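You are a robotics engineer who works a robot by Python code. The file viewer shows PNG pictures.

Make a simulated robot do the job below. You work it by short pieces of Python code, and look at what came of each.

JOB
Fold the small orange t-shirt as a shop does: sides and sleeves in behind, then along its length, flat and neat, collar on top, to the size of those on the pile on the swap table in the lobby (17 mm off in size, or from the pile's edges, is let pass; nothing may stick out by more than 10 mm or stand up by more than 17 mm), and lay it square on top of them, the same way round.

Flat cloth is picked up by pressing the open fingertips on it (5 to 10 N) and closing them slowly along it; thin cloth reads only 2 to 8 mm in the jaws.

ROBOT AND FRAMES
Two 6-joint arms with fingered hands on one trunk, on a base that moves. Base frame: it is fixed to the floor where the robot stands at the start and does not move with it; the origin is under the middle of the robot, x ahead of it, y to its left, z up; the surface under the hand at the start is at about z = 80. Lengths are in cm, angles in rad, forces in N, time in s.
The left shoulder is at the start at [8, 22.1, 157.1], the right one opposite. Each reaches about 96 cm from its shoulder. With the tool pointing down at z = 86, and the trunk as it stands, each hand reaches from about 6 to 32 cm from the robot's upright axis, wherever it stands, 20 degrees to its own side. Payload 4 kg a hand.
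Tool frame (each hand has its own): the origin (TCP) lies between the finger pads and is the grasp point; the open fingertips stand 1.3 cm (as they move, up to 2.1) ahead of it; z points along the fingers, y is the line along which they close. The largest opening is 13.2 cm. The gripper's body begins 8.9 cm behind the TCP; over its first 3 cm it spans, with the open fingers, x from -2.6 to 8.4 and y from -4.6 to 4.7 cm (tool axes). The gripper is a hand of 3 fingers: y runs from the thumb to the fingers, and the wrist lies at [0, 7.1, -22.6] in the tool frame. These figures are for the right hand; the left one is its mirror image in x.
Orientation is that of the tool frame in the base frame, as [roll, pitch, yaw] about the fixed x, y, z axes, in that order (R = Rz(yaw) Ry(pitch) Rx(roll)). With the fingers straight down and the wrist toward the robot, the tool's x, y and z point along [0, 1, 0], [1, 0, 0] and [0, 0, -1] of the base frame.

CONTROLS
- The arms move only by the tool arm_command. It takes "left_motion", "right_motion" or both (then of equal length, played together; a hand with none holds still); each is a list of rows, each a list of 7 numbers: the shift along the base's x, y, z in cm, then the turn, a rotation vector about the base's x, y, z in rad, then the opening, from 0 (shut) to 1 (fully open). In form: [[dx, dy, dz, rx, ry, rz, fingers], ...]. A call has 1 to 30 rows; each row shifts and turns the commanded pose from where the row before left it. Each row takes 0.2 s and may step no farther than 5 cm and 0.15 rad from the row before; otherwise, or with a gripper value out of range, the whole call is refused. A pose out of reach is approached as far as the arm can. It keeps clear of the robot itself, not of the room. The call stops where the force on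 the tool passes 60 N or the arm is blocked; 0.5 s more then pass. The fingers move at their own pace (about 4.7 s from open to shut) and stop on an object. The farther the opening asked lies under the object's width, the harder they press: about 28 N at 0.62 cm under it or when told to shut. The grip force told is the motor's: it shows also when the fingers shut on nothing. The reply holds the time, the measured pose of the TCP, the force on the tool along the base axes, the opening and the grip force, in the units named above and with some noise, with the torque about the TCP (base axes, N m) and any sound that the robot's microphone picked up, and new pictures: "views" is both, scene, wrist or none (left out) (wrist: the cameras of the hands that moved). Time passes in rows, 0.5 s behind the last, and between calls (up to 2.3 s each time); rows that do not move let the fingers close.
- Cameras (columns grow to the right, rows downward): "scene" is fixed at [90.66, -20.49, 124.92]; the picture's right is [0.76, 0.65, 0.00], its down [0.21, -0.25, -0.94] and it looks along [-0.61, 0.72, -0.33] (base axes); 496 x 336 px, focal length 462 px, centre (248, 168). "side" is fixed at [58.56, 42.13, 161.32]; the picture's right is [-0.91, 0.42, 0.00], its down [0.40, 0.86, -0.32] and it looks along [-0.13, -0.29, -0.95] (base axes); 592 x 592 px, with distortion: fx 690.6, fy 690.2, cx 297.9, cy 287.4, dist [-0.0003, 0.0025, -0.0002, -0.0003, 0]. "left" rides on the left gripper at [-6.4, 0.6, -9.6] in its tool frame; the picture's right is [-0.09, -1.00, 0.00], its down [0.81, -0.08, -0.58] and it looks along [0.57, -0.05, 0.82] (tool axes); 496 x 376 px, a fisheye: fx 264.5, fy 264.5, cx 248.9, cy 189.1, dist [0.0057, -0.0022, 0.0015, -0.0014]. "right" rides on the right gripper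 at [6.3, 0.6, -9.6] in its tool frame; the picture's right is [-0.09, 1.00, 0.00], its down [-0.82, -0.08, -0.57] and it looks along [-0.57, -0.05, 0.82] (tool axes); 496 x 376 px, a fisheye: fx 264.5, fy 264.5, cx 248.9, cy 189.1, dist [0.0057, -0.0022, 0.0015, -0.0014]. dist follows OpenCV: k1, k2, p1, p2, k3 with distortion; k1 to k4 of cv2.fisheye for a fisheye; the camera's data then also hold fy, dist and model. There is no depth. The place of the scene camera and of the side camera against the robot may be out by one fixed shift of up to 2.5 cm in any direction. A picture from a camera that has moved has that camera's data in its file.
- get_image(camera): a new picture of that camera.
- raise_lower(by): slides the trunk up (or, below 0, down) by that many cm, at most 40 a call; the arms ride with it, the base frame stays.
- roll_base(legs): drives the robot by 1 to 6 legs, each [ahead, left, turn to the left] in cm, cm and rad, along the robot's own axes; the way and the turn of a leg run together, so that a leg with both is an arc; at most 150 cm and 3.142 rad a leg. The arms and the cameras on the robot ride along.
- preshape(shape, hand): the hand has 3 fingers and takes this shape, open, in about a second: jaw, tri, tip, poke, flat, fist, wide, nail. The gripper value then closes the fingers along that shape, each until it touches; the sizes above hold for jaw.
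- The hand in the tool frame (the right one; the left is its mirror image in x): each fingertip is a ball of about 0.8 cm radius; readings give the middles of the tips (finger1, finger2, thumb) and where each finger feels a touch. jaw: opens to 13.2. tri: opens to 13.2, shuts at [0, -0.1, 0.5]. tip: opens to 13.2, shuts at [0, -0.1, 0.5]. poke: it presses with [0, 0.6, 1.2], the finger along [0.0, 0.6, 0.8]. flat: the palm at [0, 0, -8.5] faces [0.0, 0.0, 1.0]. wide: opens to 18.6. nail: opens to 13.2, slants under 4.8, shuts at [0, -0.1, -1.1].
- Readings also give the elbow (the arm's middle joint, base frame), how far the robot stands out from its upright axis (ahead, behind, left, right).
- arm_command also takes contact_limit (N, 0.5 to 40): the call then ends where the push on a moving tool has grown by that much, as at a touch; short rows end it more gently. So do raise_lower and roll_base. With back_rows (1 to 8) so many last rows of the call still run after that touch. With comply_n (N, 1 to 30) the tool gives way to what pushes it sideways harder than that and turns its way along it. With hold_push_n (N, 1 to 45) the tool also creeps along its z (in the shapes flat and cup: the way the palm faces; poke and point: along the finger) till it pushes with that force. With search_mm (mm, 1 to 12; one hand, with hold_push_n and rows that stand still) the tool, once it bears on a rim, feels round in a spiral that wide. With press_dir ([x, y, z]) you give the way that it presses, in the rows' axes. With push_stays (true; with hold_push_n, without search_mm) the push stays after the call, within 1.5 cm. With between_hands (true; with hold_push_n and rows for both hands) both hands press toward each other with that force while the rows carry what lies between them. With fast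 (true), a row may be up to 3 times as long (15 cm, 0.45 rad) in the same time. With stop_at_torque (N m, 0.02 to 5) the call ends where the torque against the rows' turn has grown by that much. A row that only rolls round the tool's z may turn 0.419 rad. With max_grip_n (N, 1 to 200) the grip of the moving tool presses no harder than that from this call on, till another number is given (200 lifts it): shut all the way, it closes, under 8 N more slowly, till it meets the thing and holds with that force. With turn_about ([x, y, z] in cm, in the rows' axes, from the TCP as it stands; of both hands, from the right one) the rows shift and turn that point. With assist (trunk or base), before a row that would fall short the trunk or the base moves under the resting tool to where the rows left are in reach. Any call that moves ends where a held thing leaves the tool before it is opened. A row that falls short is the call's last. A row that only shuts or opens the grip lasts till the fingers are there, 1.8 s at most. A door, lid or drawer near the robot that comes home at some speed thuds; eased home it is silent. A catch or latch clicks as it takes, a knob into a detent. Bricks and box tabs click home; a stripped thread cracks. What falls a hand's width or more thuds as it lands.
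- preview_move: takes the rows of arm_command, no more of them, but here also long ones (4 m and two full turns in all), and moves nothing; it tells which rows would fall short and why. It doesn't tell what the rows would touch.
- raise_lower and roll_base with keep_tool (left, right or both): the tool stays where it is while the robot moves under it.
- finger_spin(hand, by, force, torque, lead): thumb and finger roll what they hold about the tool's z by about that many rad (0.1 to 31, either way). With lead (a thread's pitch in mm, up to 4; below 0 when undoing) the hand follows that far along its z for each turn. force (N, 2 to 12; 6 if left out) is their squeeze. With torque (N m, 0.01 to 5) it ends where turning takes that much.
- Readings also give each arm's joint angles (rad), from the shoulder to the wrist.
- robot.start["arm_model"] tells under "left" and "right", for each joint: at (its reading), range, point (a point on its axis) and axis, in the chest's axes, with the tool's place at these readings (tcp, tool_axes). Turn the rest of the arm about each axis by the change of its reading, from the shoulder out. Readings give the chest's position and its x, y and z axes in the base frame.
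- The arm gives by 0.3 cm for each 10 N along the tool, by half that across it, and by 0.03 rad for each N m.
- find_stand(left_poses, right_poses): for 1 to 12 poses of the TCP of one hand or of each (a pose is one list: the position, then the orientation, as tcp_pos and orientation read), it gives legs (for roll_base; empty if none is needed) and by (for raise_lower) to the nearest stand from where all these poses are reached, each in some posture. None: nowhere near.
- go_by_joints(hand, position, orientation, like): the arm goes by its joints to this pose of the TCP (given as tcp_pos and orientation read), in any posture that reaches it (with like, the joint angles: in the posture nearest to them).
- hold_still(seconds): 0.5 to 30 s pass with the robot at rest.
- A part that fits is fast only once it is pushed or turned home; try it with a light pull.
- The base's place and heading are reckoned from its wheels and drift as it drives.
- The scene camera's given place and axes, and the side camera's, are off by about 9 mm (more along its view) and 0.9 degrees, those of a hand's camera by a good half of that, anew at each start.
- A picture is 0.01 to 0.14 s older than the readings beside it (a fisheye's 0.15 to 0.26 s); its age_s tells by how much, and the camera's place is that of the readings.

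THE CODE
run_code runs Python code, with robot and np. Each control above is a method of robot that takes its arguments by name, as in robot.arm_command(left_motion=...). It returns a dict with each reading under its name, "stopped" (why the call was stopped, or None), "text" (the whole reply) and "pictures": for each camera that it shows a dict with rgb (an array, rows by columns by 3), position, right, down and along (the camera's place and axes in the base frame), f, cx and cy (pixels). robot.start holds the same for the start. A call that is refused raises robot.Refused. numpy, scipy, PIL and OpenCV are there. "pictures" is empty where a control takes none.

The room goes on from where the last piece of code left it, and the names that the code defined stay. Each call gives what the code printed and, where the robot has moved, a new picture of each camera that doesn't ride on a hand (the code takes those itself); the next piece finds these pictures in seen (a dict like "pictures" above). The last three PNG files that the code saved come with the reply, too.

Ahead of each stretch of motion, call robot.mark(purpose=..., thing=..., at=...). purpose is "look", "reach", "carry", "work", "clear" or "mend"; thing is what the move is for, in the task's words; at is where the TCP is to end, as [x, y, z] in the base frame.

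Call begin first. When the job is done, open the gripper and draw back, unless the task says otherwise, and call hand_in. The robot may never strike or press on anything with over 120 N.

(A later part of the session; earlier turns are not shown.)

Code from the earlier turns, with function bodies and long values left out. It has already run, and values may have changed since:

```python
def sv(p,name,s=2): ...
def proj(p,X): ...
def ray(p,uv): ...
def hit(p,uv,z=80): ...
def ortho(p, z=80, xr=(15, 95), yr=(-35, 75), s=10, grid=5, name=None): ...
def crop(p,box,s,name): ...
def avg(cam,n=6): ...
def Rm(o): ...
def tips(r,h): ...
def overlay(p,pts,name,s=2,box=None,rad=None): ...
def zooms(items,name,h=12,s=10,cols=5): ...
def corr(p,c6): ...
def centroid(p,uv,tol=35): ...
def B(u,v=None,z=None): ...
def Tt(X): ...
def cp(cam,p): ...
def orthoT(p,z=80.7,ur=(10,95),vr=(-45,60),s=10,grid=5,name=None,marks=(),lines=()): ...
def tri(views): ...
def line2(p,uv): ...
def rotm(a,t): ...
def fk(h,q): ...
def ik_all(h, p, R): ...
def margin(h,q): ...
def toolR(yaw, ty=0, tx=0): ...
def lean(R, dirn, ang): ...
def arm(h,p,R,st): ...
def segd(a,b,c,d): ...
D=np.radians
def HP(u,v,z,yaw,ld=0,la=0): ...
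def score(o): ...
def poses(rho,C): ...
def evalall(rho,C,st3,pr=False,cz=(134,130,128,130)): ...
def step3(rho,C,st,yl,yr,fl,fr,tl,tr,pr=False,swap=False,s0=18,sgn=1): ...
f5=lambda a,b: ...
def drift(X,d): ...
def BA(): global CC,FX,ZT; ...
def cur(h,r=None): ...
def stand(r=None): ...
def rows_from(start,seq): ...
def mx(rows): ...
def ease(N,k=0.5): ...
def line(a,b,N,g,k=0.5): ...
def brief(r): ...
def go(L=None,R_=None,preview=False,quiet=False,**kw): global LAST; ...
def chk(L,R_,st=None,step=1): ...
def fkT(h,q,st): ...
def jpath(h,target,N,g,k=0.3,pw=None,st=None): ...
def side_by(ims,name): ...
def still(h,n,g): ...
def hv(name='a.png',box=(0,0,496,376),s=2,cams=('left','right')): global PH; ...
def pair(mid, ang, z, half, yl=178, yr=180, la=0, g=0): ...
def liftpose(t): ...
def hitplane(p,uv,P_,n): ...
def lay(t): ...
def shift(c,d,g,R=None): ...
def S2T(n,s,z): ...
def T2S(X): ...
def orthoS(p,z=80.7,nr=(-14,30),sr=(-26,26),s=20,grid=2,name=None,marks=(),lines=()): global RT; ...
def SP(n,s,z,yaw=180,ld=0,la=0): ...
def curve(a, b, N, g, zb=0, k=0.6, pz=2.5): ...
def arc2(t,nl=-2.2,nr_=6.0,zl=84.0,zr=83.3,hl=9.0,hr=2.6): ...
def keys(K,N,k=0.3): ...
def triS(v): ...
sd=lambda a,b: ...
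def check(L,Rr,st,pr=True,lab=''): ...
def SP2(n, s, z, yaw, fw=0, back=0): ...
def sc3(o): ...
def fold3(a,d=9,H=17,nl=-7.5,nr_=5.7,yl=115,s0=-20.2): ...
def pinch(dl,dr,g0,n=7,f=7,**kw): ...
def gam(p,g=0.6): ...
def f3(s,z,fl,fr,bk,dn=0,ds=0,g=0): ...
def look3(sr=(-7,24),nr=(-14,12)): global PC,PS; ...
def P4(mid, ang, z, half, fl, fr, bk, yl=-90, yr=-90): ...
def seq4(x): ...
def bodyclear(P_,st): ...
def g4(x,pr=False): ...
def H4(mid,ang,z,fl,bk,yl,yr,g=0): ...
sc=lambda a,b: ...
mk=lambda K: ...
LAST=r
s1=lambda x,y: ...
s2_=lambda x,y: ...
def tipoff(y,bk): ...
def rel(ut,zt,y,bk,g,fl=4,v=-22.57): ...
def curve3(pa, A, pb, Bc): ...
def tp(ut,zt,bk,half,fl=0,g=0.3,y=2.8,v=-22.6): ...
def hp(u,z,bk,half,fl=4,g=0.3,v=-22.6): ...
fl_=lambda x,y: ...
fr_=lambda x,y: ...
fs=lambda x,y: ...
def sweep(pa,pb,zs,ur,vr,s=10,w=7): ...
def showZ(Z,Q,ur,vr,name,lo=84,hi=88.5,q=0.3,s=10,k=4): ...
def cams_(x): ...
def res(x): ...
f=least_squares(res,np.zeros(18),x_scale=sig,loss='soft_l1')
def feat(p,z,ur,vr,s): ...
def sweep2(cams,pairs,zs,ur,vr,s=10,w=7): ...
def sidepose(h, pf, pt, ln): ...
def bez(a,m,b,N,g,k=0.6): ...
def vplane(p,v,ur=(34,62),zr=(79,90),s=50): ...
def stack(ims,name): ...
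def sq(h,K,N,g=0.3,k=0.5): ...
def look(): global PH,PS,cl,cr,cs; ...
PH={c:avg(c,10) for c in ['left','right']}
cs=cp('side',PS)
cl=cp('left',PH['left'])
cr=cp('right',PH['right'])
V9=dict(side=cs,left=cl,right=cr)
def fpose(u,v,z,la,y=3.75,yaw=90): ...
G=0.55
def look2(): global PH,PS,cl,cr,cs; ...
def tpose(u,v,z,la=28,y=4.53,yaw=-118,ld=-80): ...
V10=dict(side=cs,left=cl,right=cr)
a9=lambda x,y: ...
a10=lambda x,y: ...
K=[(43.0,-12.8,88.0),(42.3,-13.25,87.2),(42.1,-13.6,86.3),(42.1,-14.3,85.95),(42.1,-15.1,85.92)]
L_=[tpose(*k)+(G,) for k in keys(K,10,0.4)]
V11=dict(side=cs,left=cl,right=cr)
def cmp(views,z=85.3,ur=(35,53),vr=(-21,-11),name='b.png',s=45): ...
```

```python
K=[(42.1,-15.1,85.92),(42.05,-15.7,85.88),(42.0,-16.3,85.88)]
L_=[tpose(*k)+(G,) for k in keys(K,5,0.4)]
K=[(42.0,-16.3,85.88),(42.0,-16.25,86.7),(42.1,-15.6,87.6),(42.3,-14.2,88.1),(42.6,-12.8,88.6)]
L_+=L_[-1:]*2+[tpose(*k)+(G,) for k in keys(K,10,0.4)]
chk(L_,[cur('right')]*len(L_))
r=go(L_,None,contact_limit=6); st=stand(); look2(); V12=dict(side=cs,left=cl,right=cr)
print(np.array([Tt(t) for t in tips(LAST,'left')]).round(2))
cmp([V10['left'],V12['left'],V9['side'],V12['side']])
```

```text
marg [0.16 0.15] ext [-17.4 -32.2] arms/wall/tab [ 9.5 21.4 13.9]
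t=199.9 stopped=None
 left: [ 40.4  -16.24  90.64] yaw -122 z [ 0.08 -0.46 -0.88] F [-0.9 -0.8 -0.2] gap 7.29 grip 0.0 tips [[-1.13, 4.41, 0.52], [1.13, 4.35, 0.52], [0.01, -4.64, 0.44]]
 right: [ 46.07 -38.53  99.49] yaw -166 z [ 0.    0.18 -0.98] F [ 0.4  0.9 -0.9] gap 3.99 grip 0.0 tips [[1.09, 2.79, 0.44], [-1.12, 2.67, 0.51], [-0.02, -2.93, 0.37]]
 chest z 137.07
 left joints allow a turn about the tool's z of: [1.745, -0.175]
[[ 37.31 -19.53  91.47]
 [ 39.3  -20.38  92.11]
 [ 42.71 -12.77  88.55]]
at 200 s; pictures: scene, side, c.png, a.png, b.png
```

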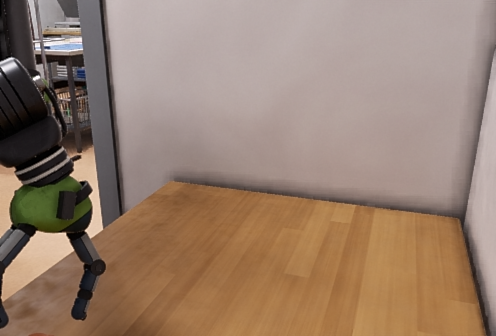

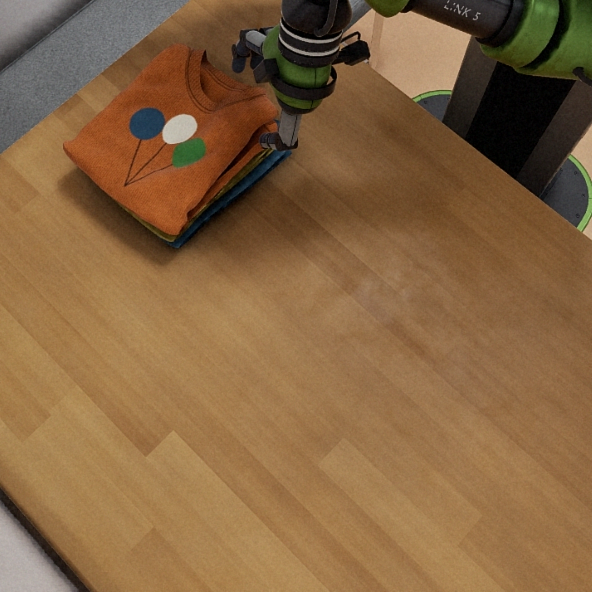

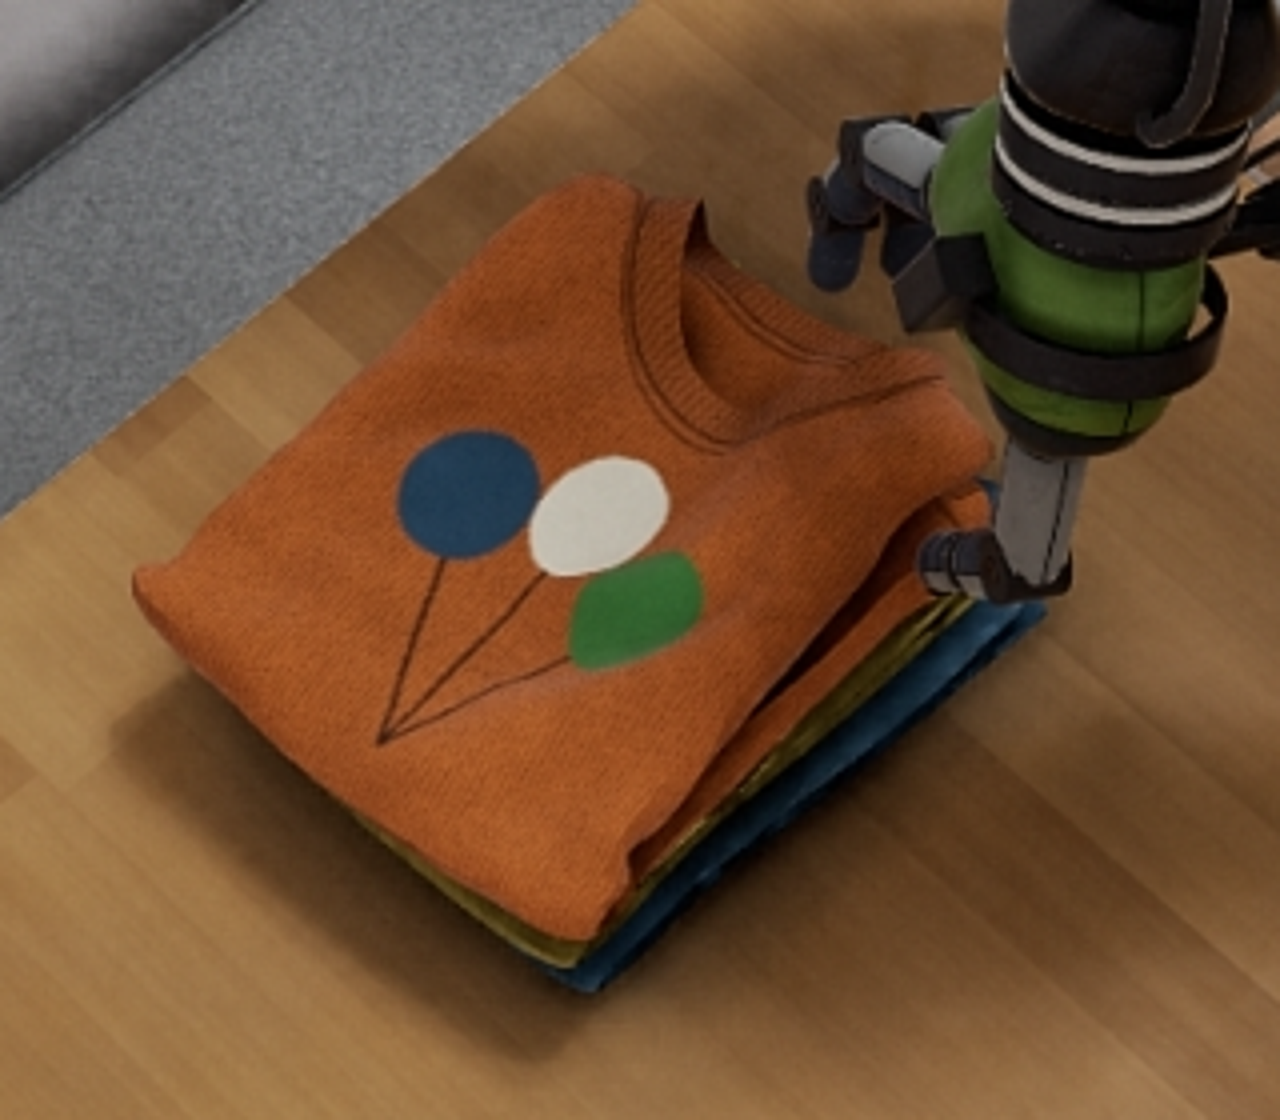

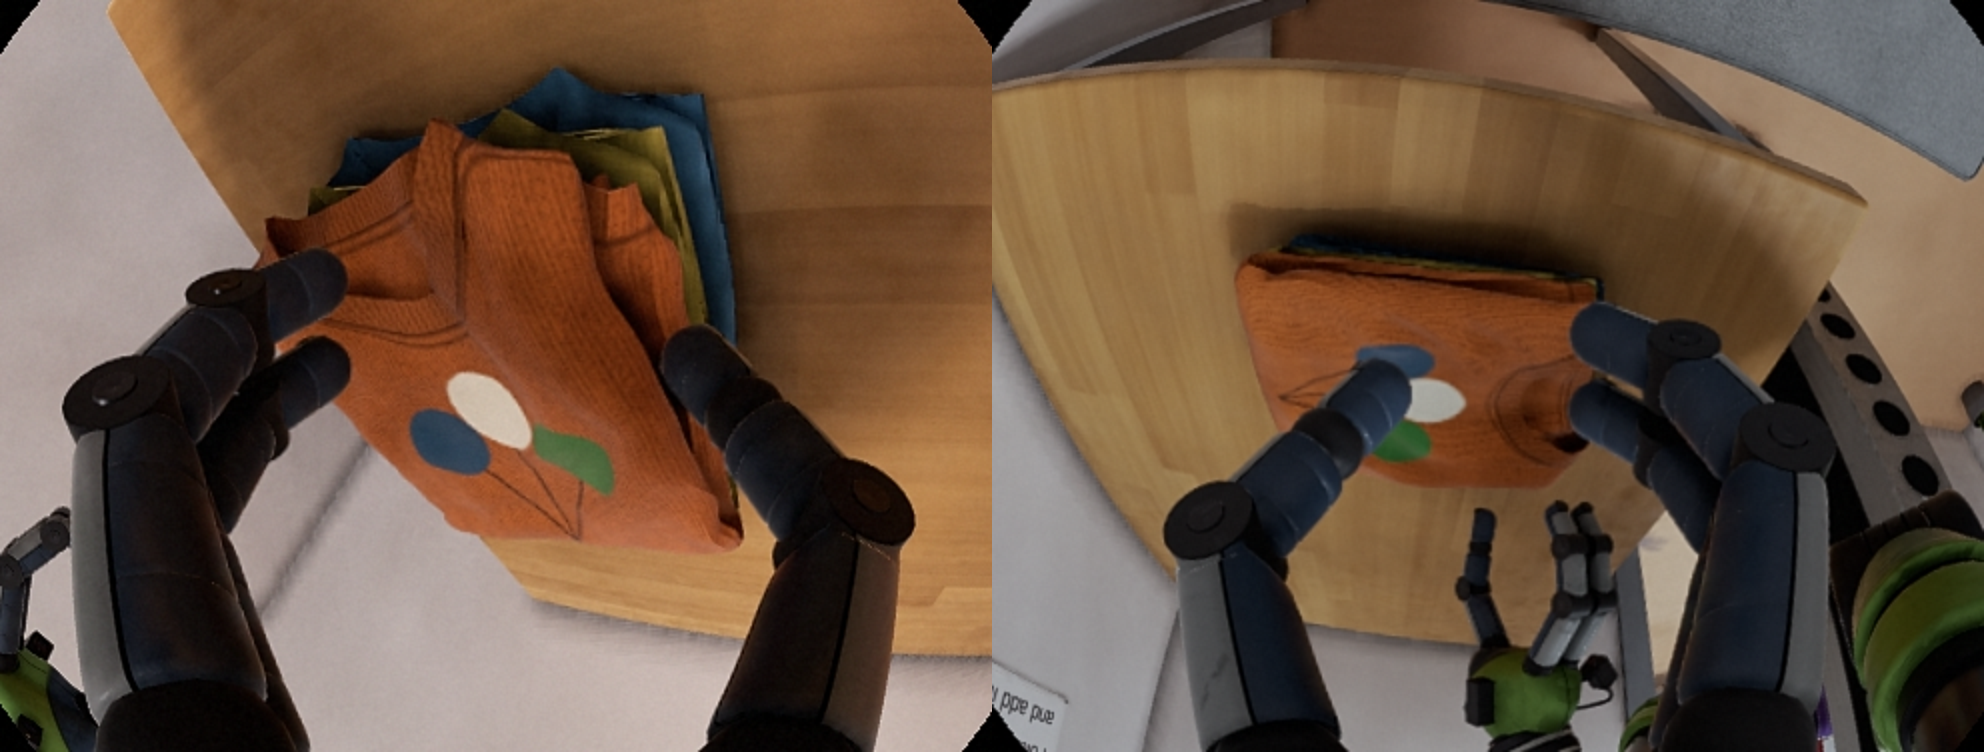

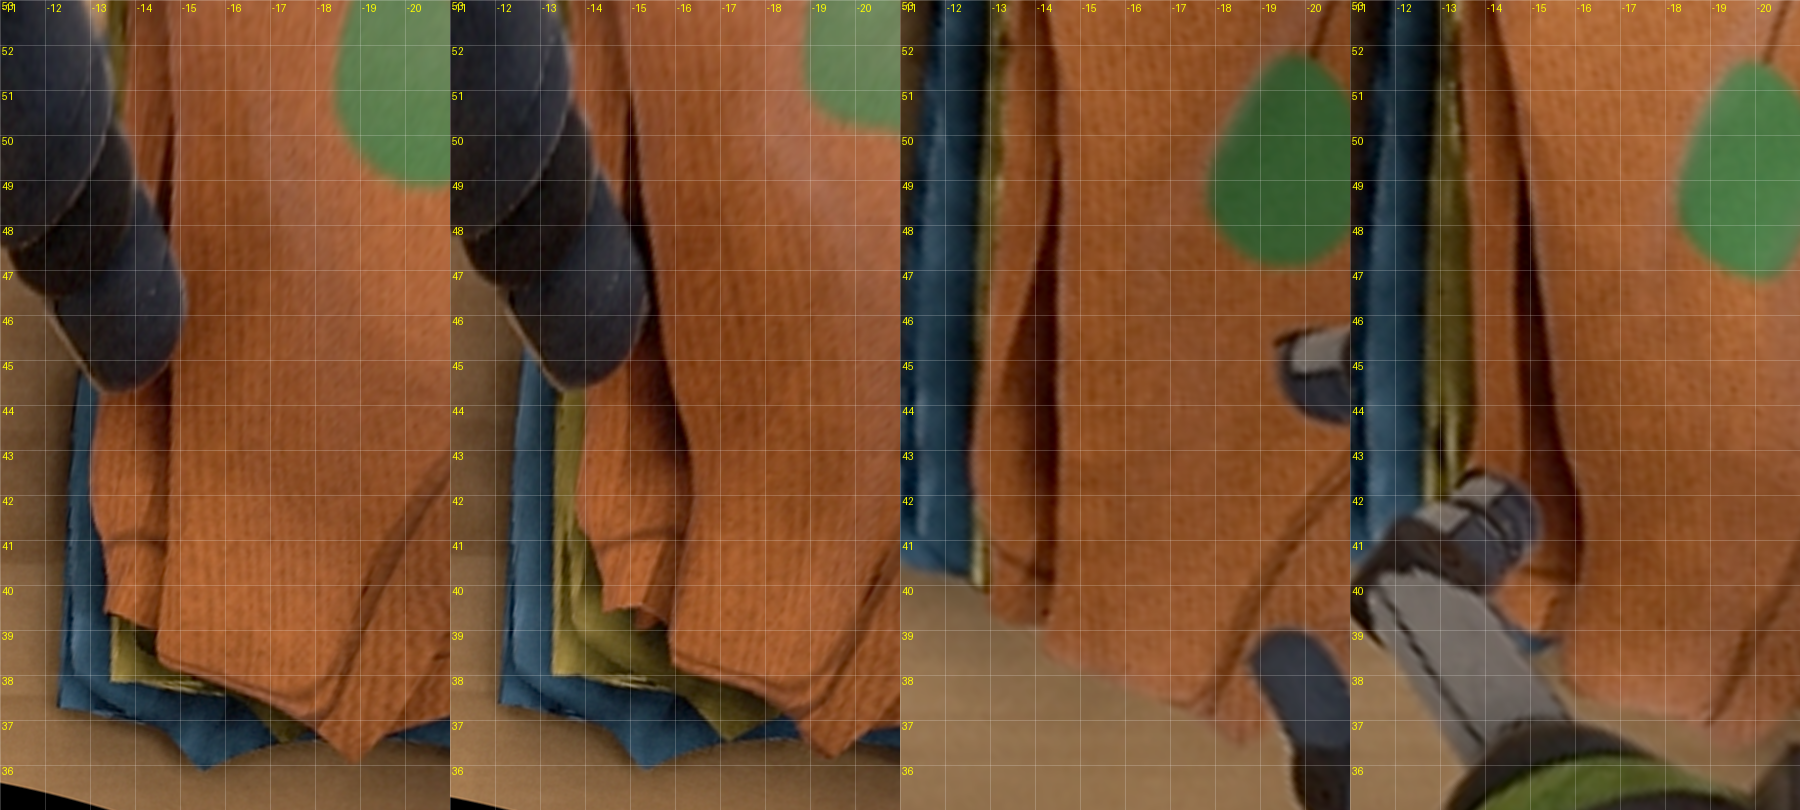

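```python
PS=avg('side',12); PH={c:avg(c,12) for c in ['left','right']}
V12=dict(side=cp('side',PS),left=cp('left',PH['left']),right=cp('right',PH['right']))
zs=np.arange(84.5,89.8,0.05)
CV=[corr(V12['side'],f.x[:6]),V12['left'],V12['right']]
SC=sweep2(CV,[(0,1),(0,2),(1,2)],zs,(35,61),(-35,-11),w=6)
ims=[showZ(zs[SC[:,k].argmax(0)],SC[:,k].max(0),(35,61),(-35,-11),'tmp.jpg',q=0.22,k=3,hi=89) for k in range(3)]
side_by(ims,'a.png')
side_by([crop(gam(V12['left'],.7),(190,40,380,290),4,'tmp.jpg'),crop(gam(V12['side'],.7),(165,65,305,205),7,'tmp.jpg')],'b.png')
stack([vplane(V12['right'],-18.5,(34,62),(83,92)),vplane(V10['right'],-18.5,(34,62),(83,92))],'c.png')
```

```text
at 200 s; pictures: b.png, c.png
```

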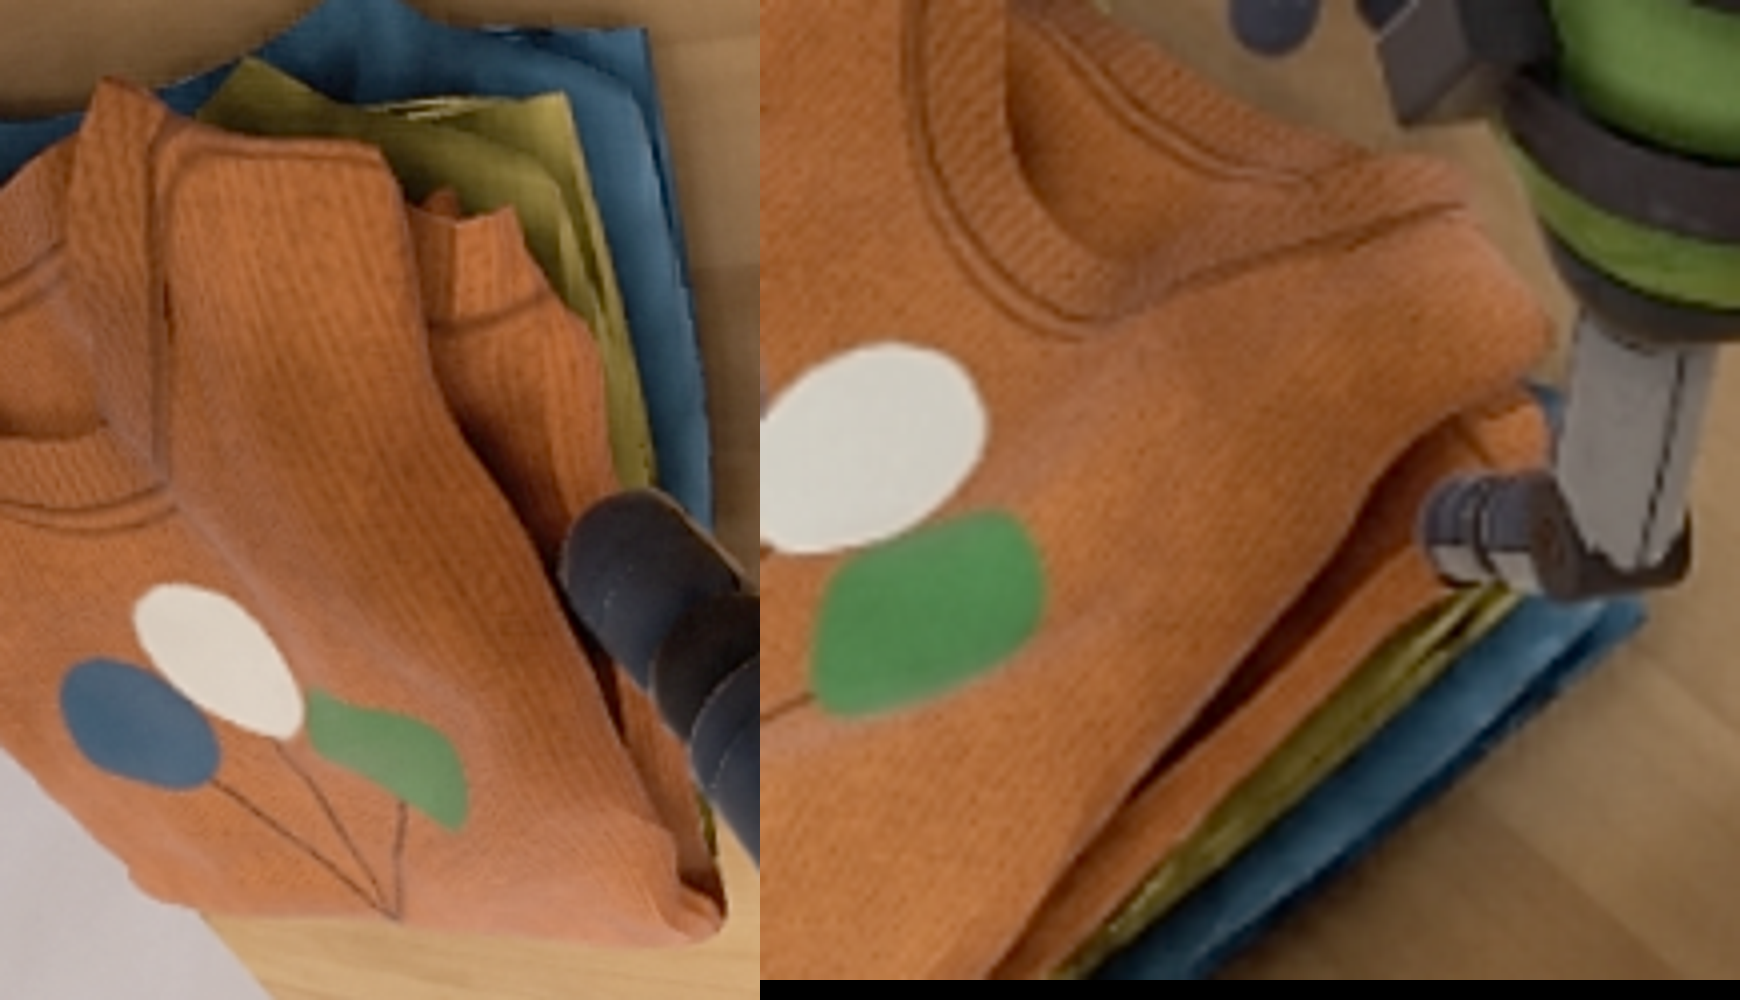

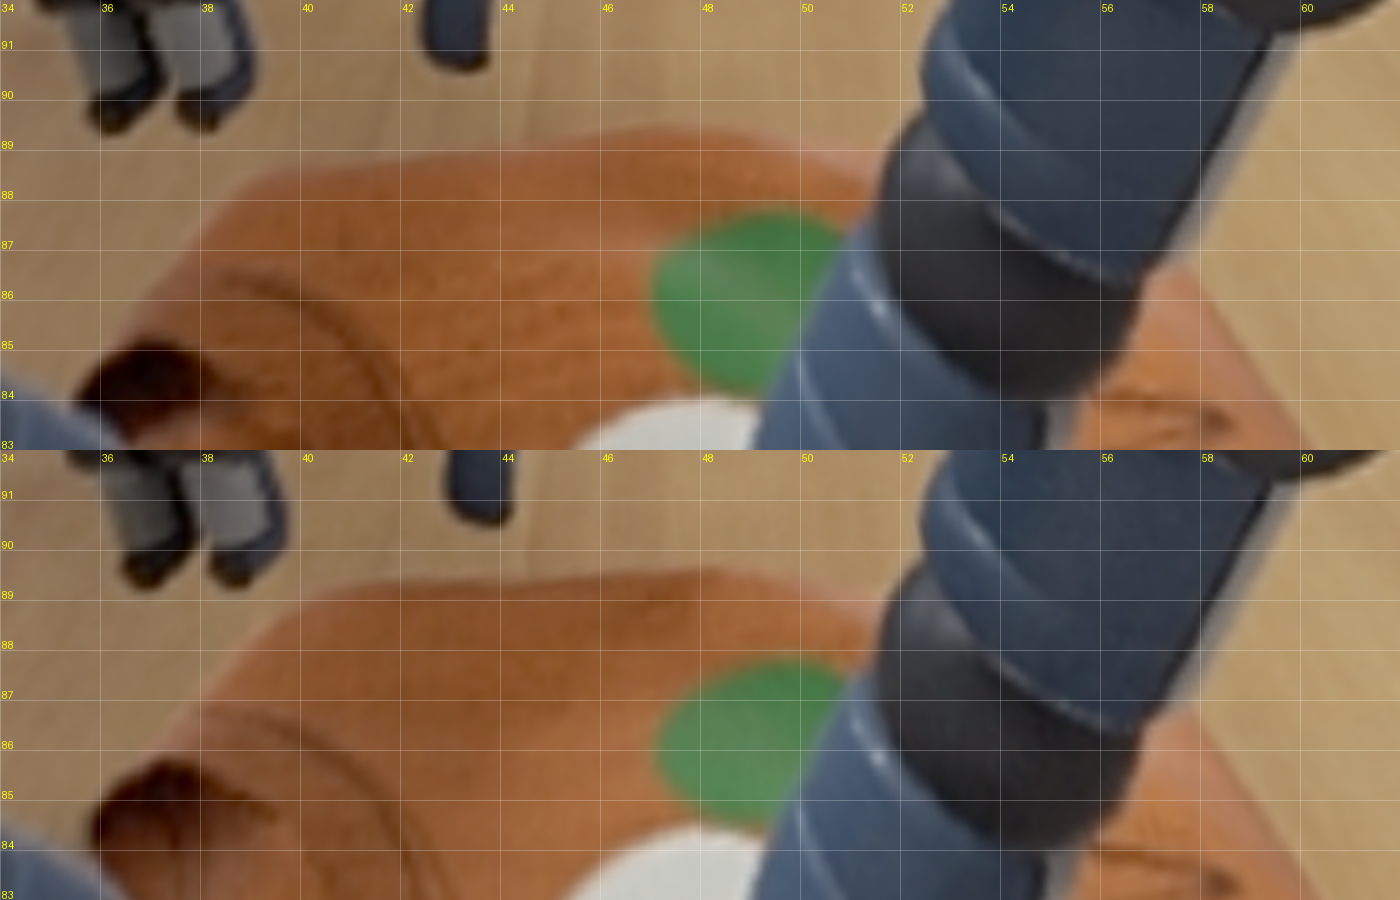

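View /workdir/runs/start0/a.png

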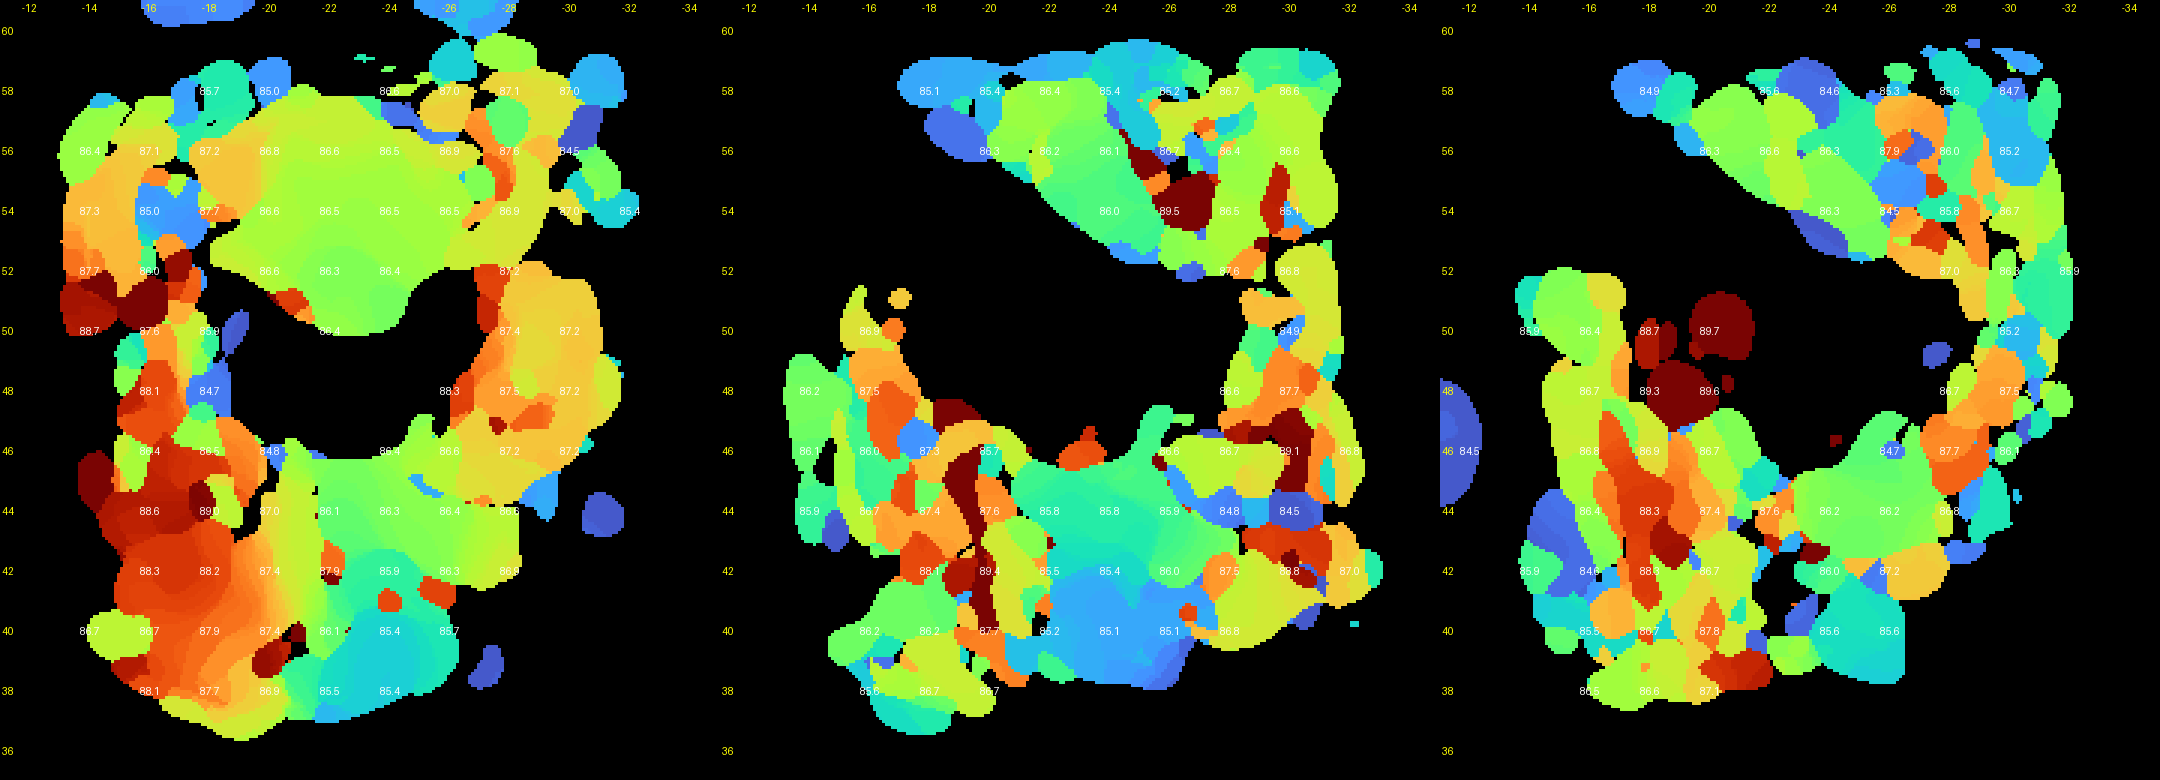

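```python
TIPL=np.array([[-1.17,2.78,0.5],[1.15,2.78,0.52],[0,-2.9,0.43]])
def opose(pf,pt,ln,i=0):
    T_=TIPL; a=T_[i]-T_[2]; a=a/np.linalg.norm(a)
    b=np.array([0,0,1.])-a*a[2]; b/=np.linalg.norm(b)
    A=np.array(pf,float)-np.array(pt,float); A/=np.linalg.norm(A)
    Bv=np.array([0,-np.sin(D(ln)),-np.cos(D(ln))]); Bv-=A*(A@Bv); Bv/=np.linalg.norm(Bv)
    R=np.stack([A,Bv,np.cross(A,Bv)],1)@np.stack([a,b,np.cross(a,b)],1).T
    return (np.array(pf,float)-R@T_[i],R)
def oq(K,N,k=0.4,g=0.3): return [opose((uf,vf,zf),(ut,vt,zt),ln)+(g,) for uf,vf,zf,ut,vt,zt,ln in keys(K,N,k)]
KP=[(41.3,-16.35,89.4,47,-16.2,89.5,14),(41.3,-16.65,88.5,47,-16.45,88.6,14),(41.3,-17.4,87.5,47,-16.9,87.6,14),(41.3,-17.9,86.8,47,-17.3,86.9,12),(41.3,-17.9,86.8,47,-17.3,86.9,-4)]
A0=opose(KP[0][:3],KP[0][3:6],KP[0][6]); L_=bez(cur('left'),(42.5,-16,93.5),A0,12,0.3); L2_=oq(KP,12)
chk(L_+L2_,[cur('right')]*24)
for l in (L_+L2_)[::2]+L2_[-1:]: print((l[0]+TIPL@l[1].T).round(1).tolist())
r=go(L_+L2_,None,preview=True)
```

```text
marg [0.17 0.15] ext [-10.4 -32.1] arms/wall/tab [ 5.9 21.4 13.9]
[[38.2, -18.1, 91.1], [40.2, -19.1, 91.7], [42.1, -14.2, 89.5]]
[[38.6, -17.8, 91.5], [40.4, -19.0, 92.2], [43.0, -14.3, 90.2]]
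[[39.2, -17.4, 91.8], [40.7, -18.9, 92.4], [44.1, -14.5, 90.8]]
[[39.9, -16.9, 91.4], [41.1, -18.8, 92.1], [45.3, -15.0, 90.9]]
[[40.6, -16.6, 90.6], [41.4, -18.7, 91.2], [46.3, -15.6, 90.4]]
[[41.1, -16.4, 89.7], [41.7, -18.6, 90.3], [46.9, -16.0, 89.8]]
[[41.3, -16.4, 89.2], [41.8, -18.6, 89.7], [47.1, -16.2, 89.3]]
[[41.3, -16.6, 88.7], [41.8, -18.8, 89.2], [47.1, -16.4, 88.8]]
[[41.3, -17.1, 87.9], [41.9, -19.3, 88.4], [47.1, -16.7, 88.0]]
[[41.3, -17.7, 87.1], [42.0, -19.8, 87.6], [47.1, -17.1, 87.2]]
[[41.3, -17.9, 86.8], [42.0, -20.1, 87.2], [47.1, -17.3, 86.9]]
[[41.3, -17.9, 86.8], [42.0, -20.1, 86.8], [47.1, -17.3, 86.9]]
[[41.3, -17.9, 86.8], [42.0, -20.1, 86.6], [47.1, -17.3, 86.9]]
{'left_motion': (np.float64(0.52), np.float64(0.098))}
every row is in reach
left fingertips at the last pose, as now bent (base frame): [[43.7, -2.7, 86.8], [45.2, -4.6, 86.6], [51.4, 2.1, 86.9]]
at 200 s; pictures: scene, side
```

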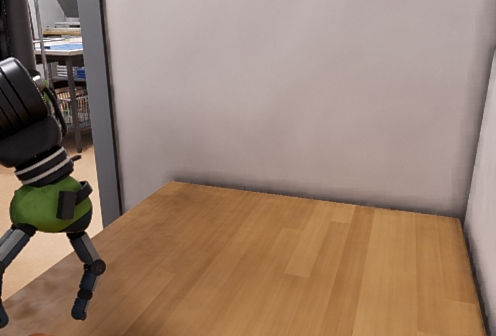

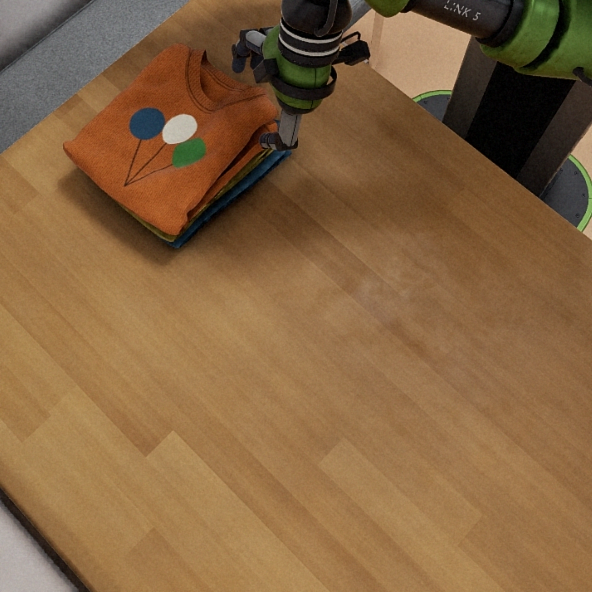

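```python
robot.mark(purpose='mend',thing="the orange t-shirt: flatten the hump at its left shoulder",at=[float(x) for x in B(*L2_[-1][0])])
r=go(L_+L2_,None); st=stand(); look2(); V13=dict(side=cs,left=cl,right=cr)
print(np.array([Tt(t) for t in tips(LAST,'left')]).round(2), Tt(cl['position']))
cmp([V12['left'],V13['left'],V12['side'],V13['side']])
```

```text
t=205.3 stopped=None
 left: [ 44.26 -18.2   87.28] yaw -162 z [-0.01  0.07 -1.  ] F [0.1 0.4 0.6] gap 3.89 grip 0.1 tips [[-1.28, 2.78, 0.49], [1.25, 2.66, 0.49], [-0.04, -2.83, 0.33]]
 right: [ 46.06 -38.52  99.49] yaw -166 z [ 0.    0.18 -0.98] F [-0.   0.8 -1.1] gap 3.99 grip 0.2 tips [[1.09, 2.79, 0.44], [-1.12, 2.67, 0.51], [-0.02, -2.93, 0.37]]
 chest z 137.07
 left joints allow a turn about the tool's z of: [0.873, -0.873]
[[ 41.22 -17.8   86.83]
 [ 42.11 -20.16  86.66]
 [ 46.94 -17.28  87.  ]] [ 41.71969175 -13.59382787  97.36724682]
at 205 s; pictures: scene, side, c.png, a.png, b.png
```

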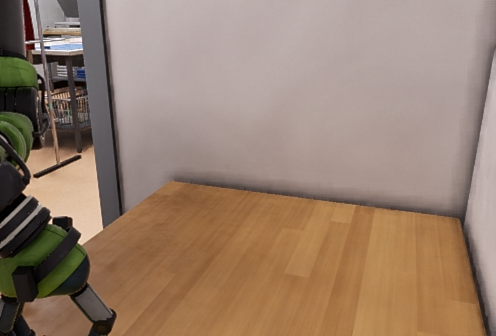

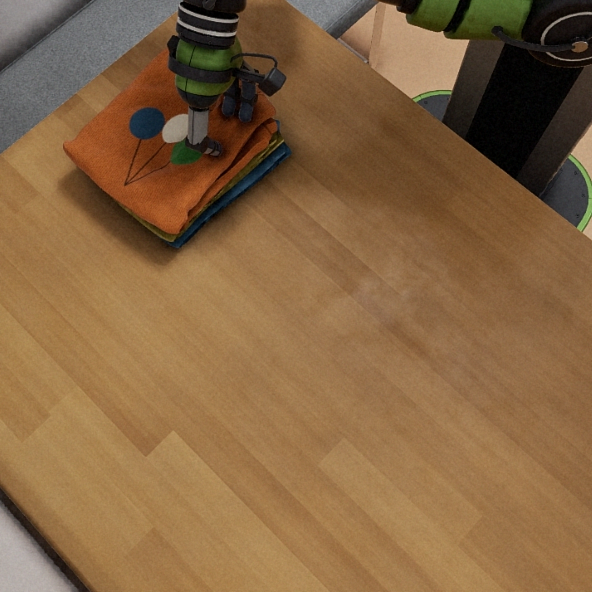

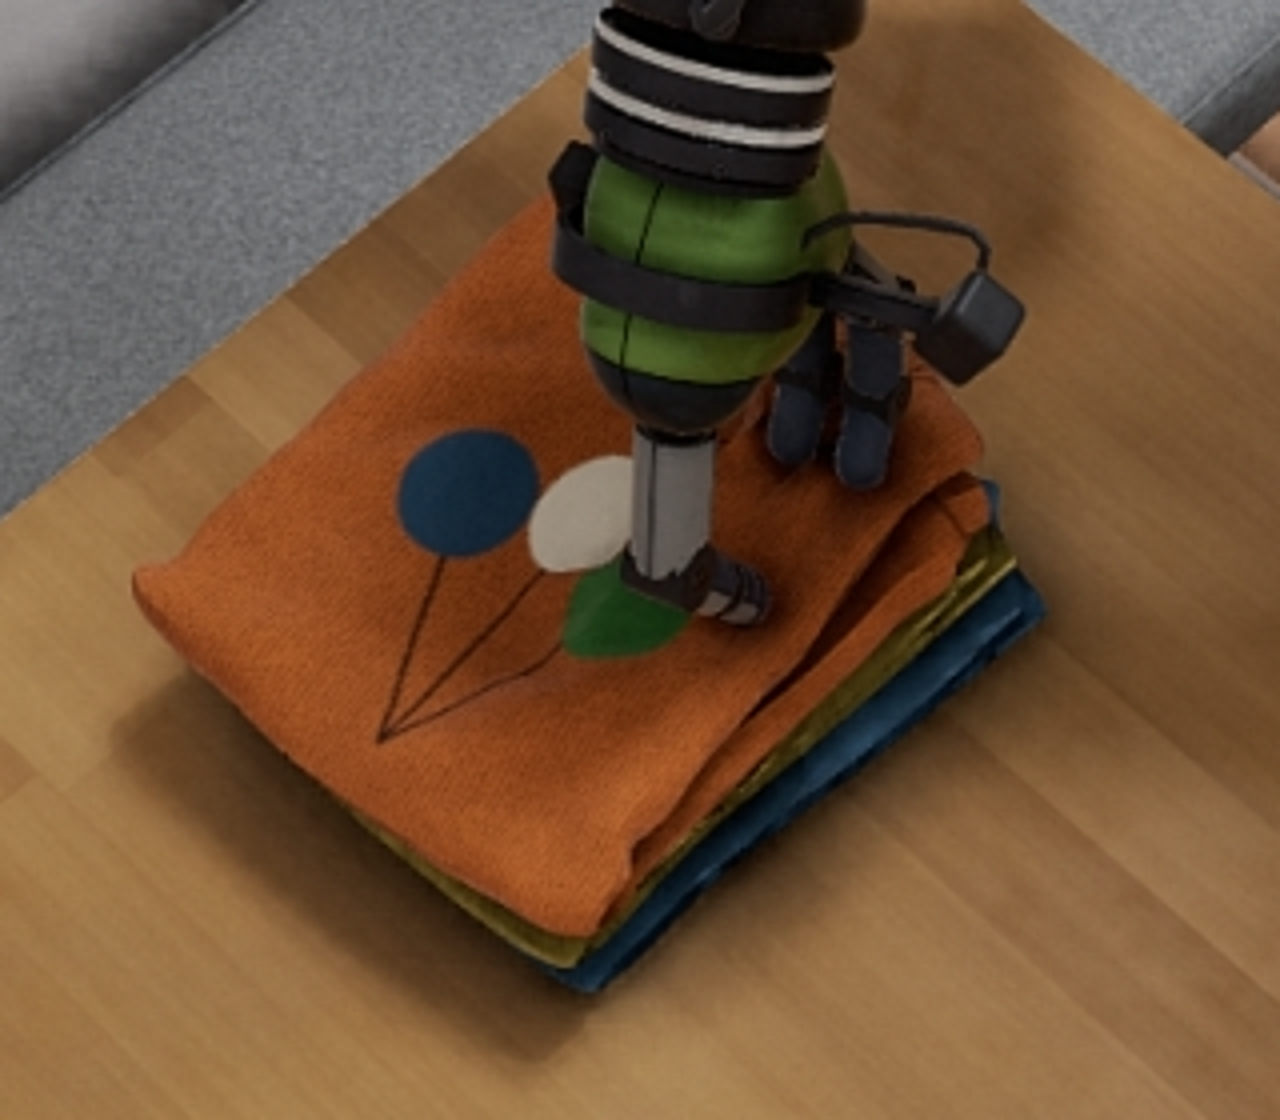

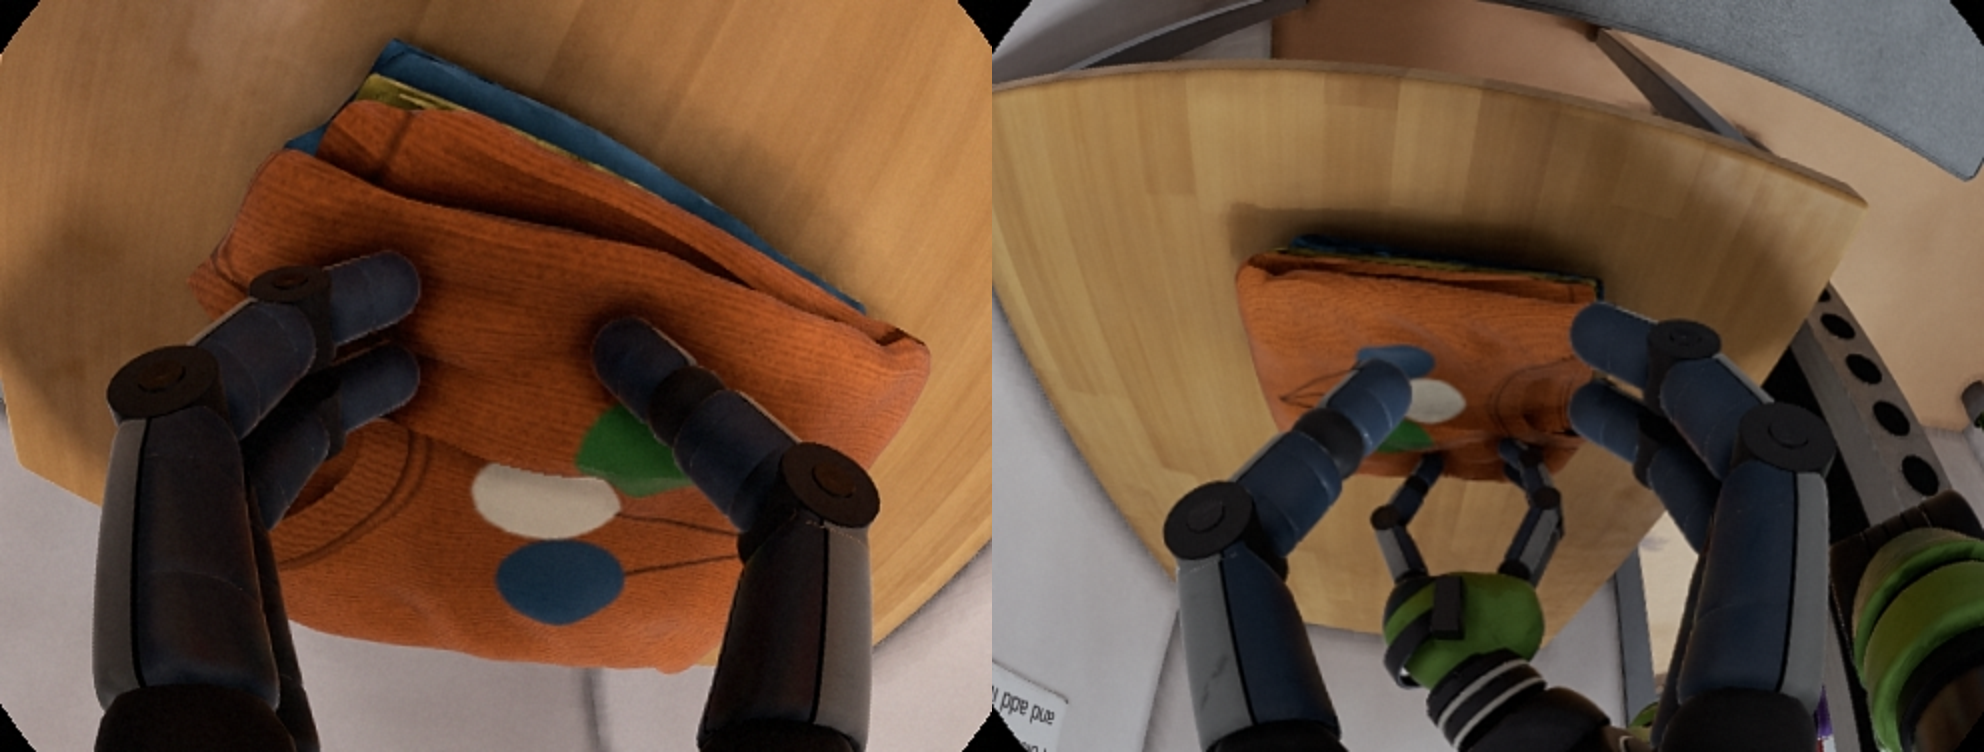

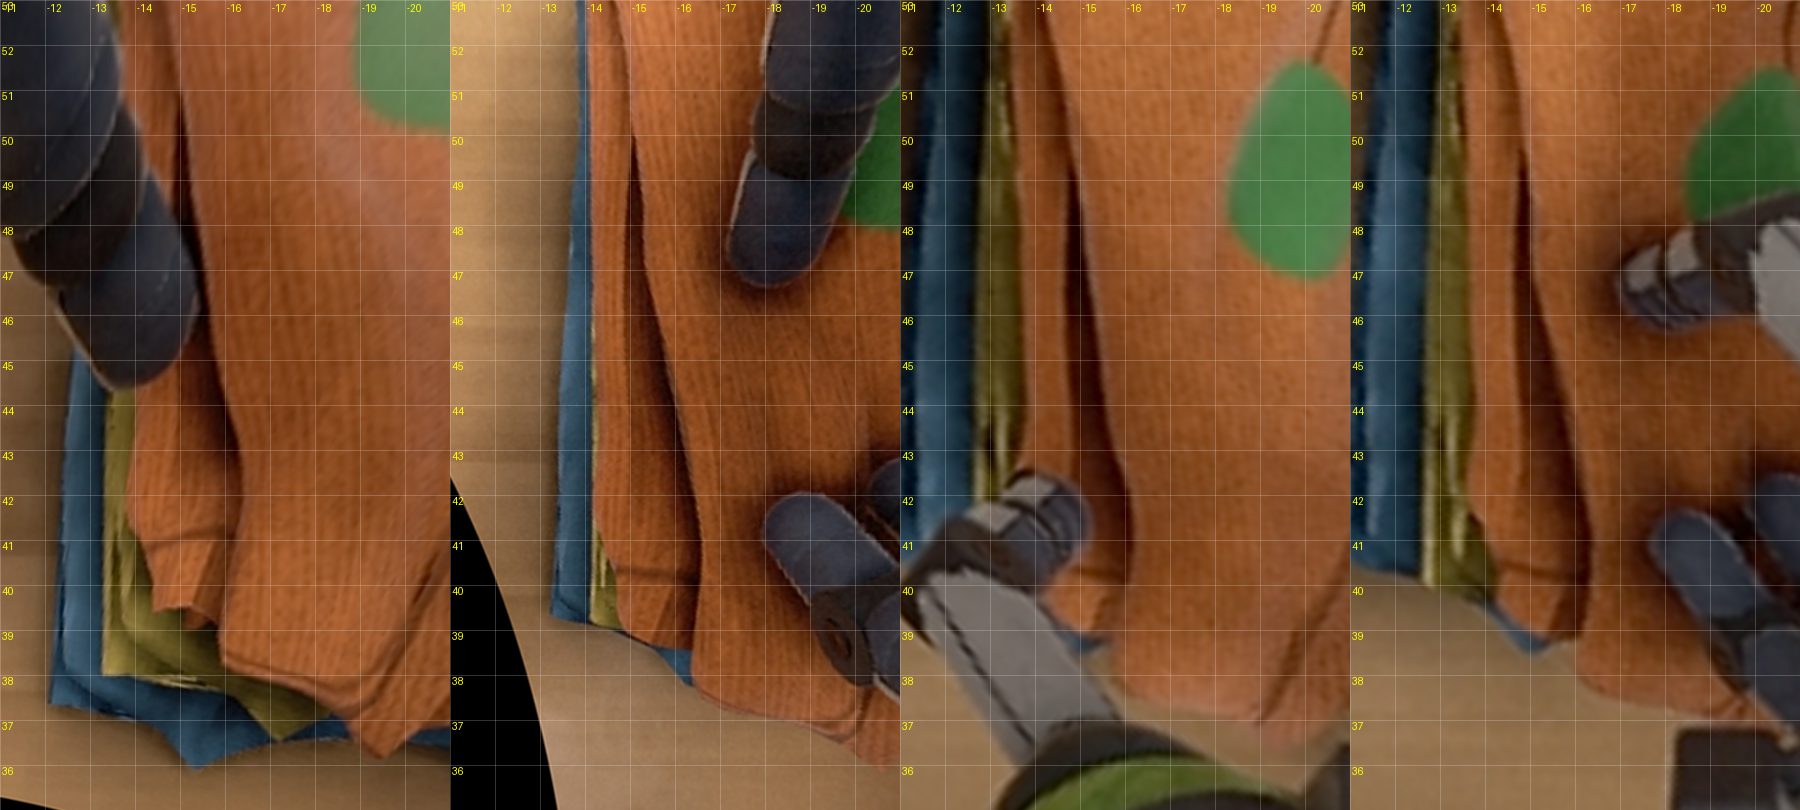

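```python
KP=[(41.3,-17.9,86.8,47,-17.3,86.9,-4),(41.35,-17.2,86.9,47.05,-16.9,87.05,-7),(41.4,-16.4,87.05,47.1,-16.45,87.15,-9),(41.45,-15.7,87.15,47.15,-16.05,87.25,-11)]
L_=oq(KP,10); chk(L_,[cur('right')]*10)
r=go(L_,None); st=stand(); look2(); V14=dict(side=cs,left=cl,right=cr)
print(np.array([Tt(t) for t in tips(LAST,'left')]).round(2), Tt(cl['position']))
cmp([V13['left'],V14['left'],V13['side'],V14['side']])
```

```text
marg [0.43 0.15] ext [-10.3 -32.2] arms/wall/tab [ 5.5 21.4 13.9]
t=207.7 stopped=None
 left: [ 44.4  -16.56  87.49] yaw -172 z [ 0.01  0.19 -0.98] F [-0.2 -1.1  0. ] gap 3.89 grip 0.1 tips [[-1.28, 2.78, 0.49], [1.25, 2.66, 0.49], [-0.04, -2.83, 0.33]]
 right: [ 46.06 -38.53  99.49] yaw -166 z [ 0.    0.18 -0.98] F [ 0.3  1.1 -0.9] gap 3.99 grip 0.1 tips [[1.09, 2.79, 0.44], [-1.12, 2.67, 0.51], [-0.02, -2.93, 0.37]]
 chest z 137.07
 left joints allow a turn about the tool's z of: [0.698, -0.873]
[[ 41.46 -15.63  87.13]
 [ 41.97 -18.07  86.67]
 [ 47.19 -16.04  87.29]] [ 42.53445645 -12.87657297  98.10037384]
at 208 s; pictures: scene, side, c.png, a.png, b.png
```

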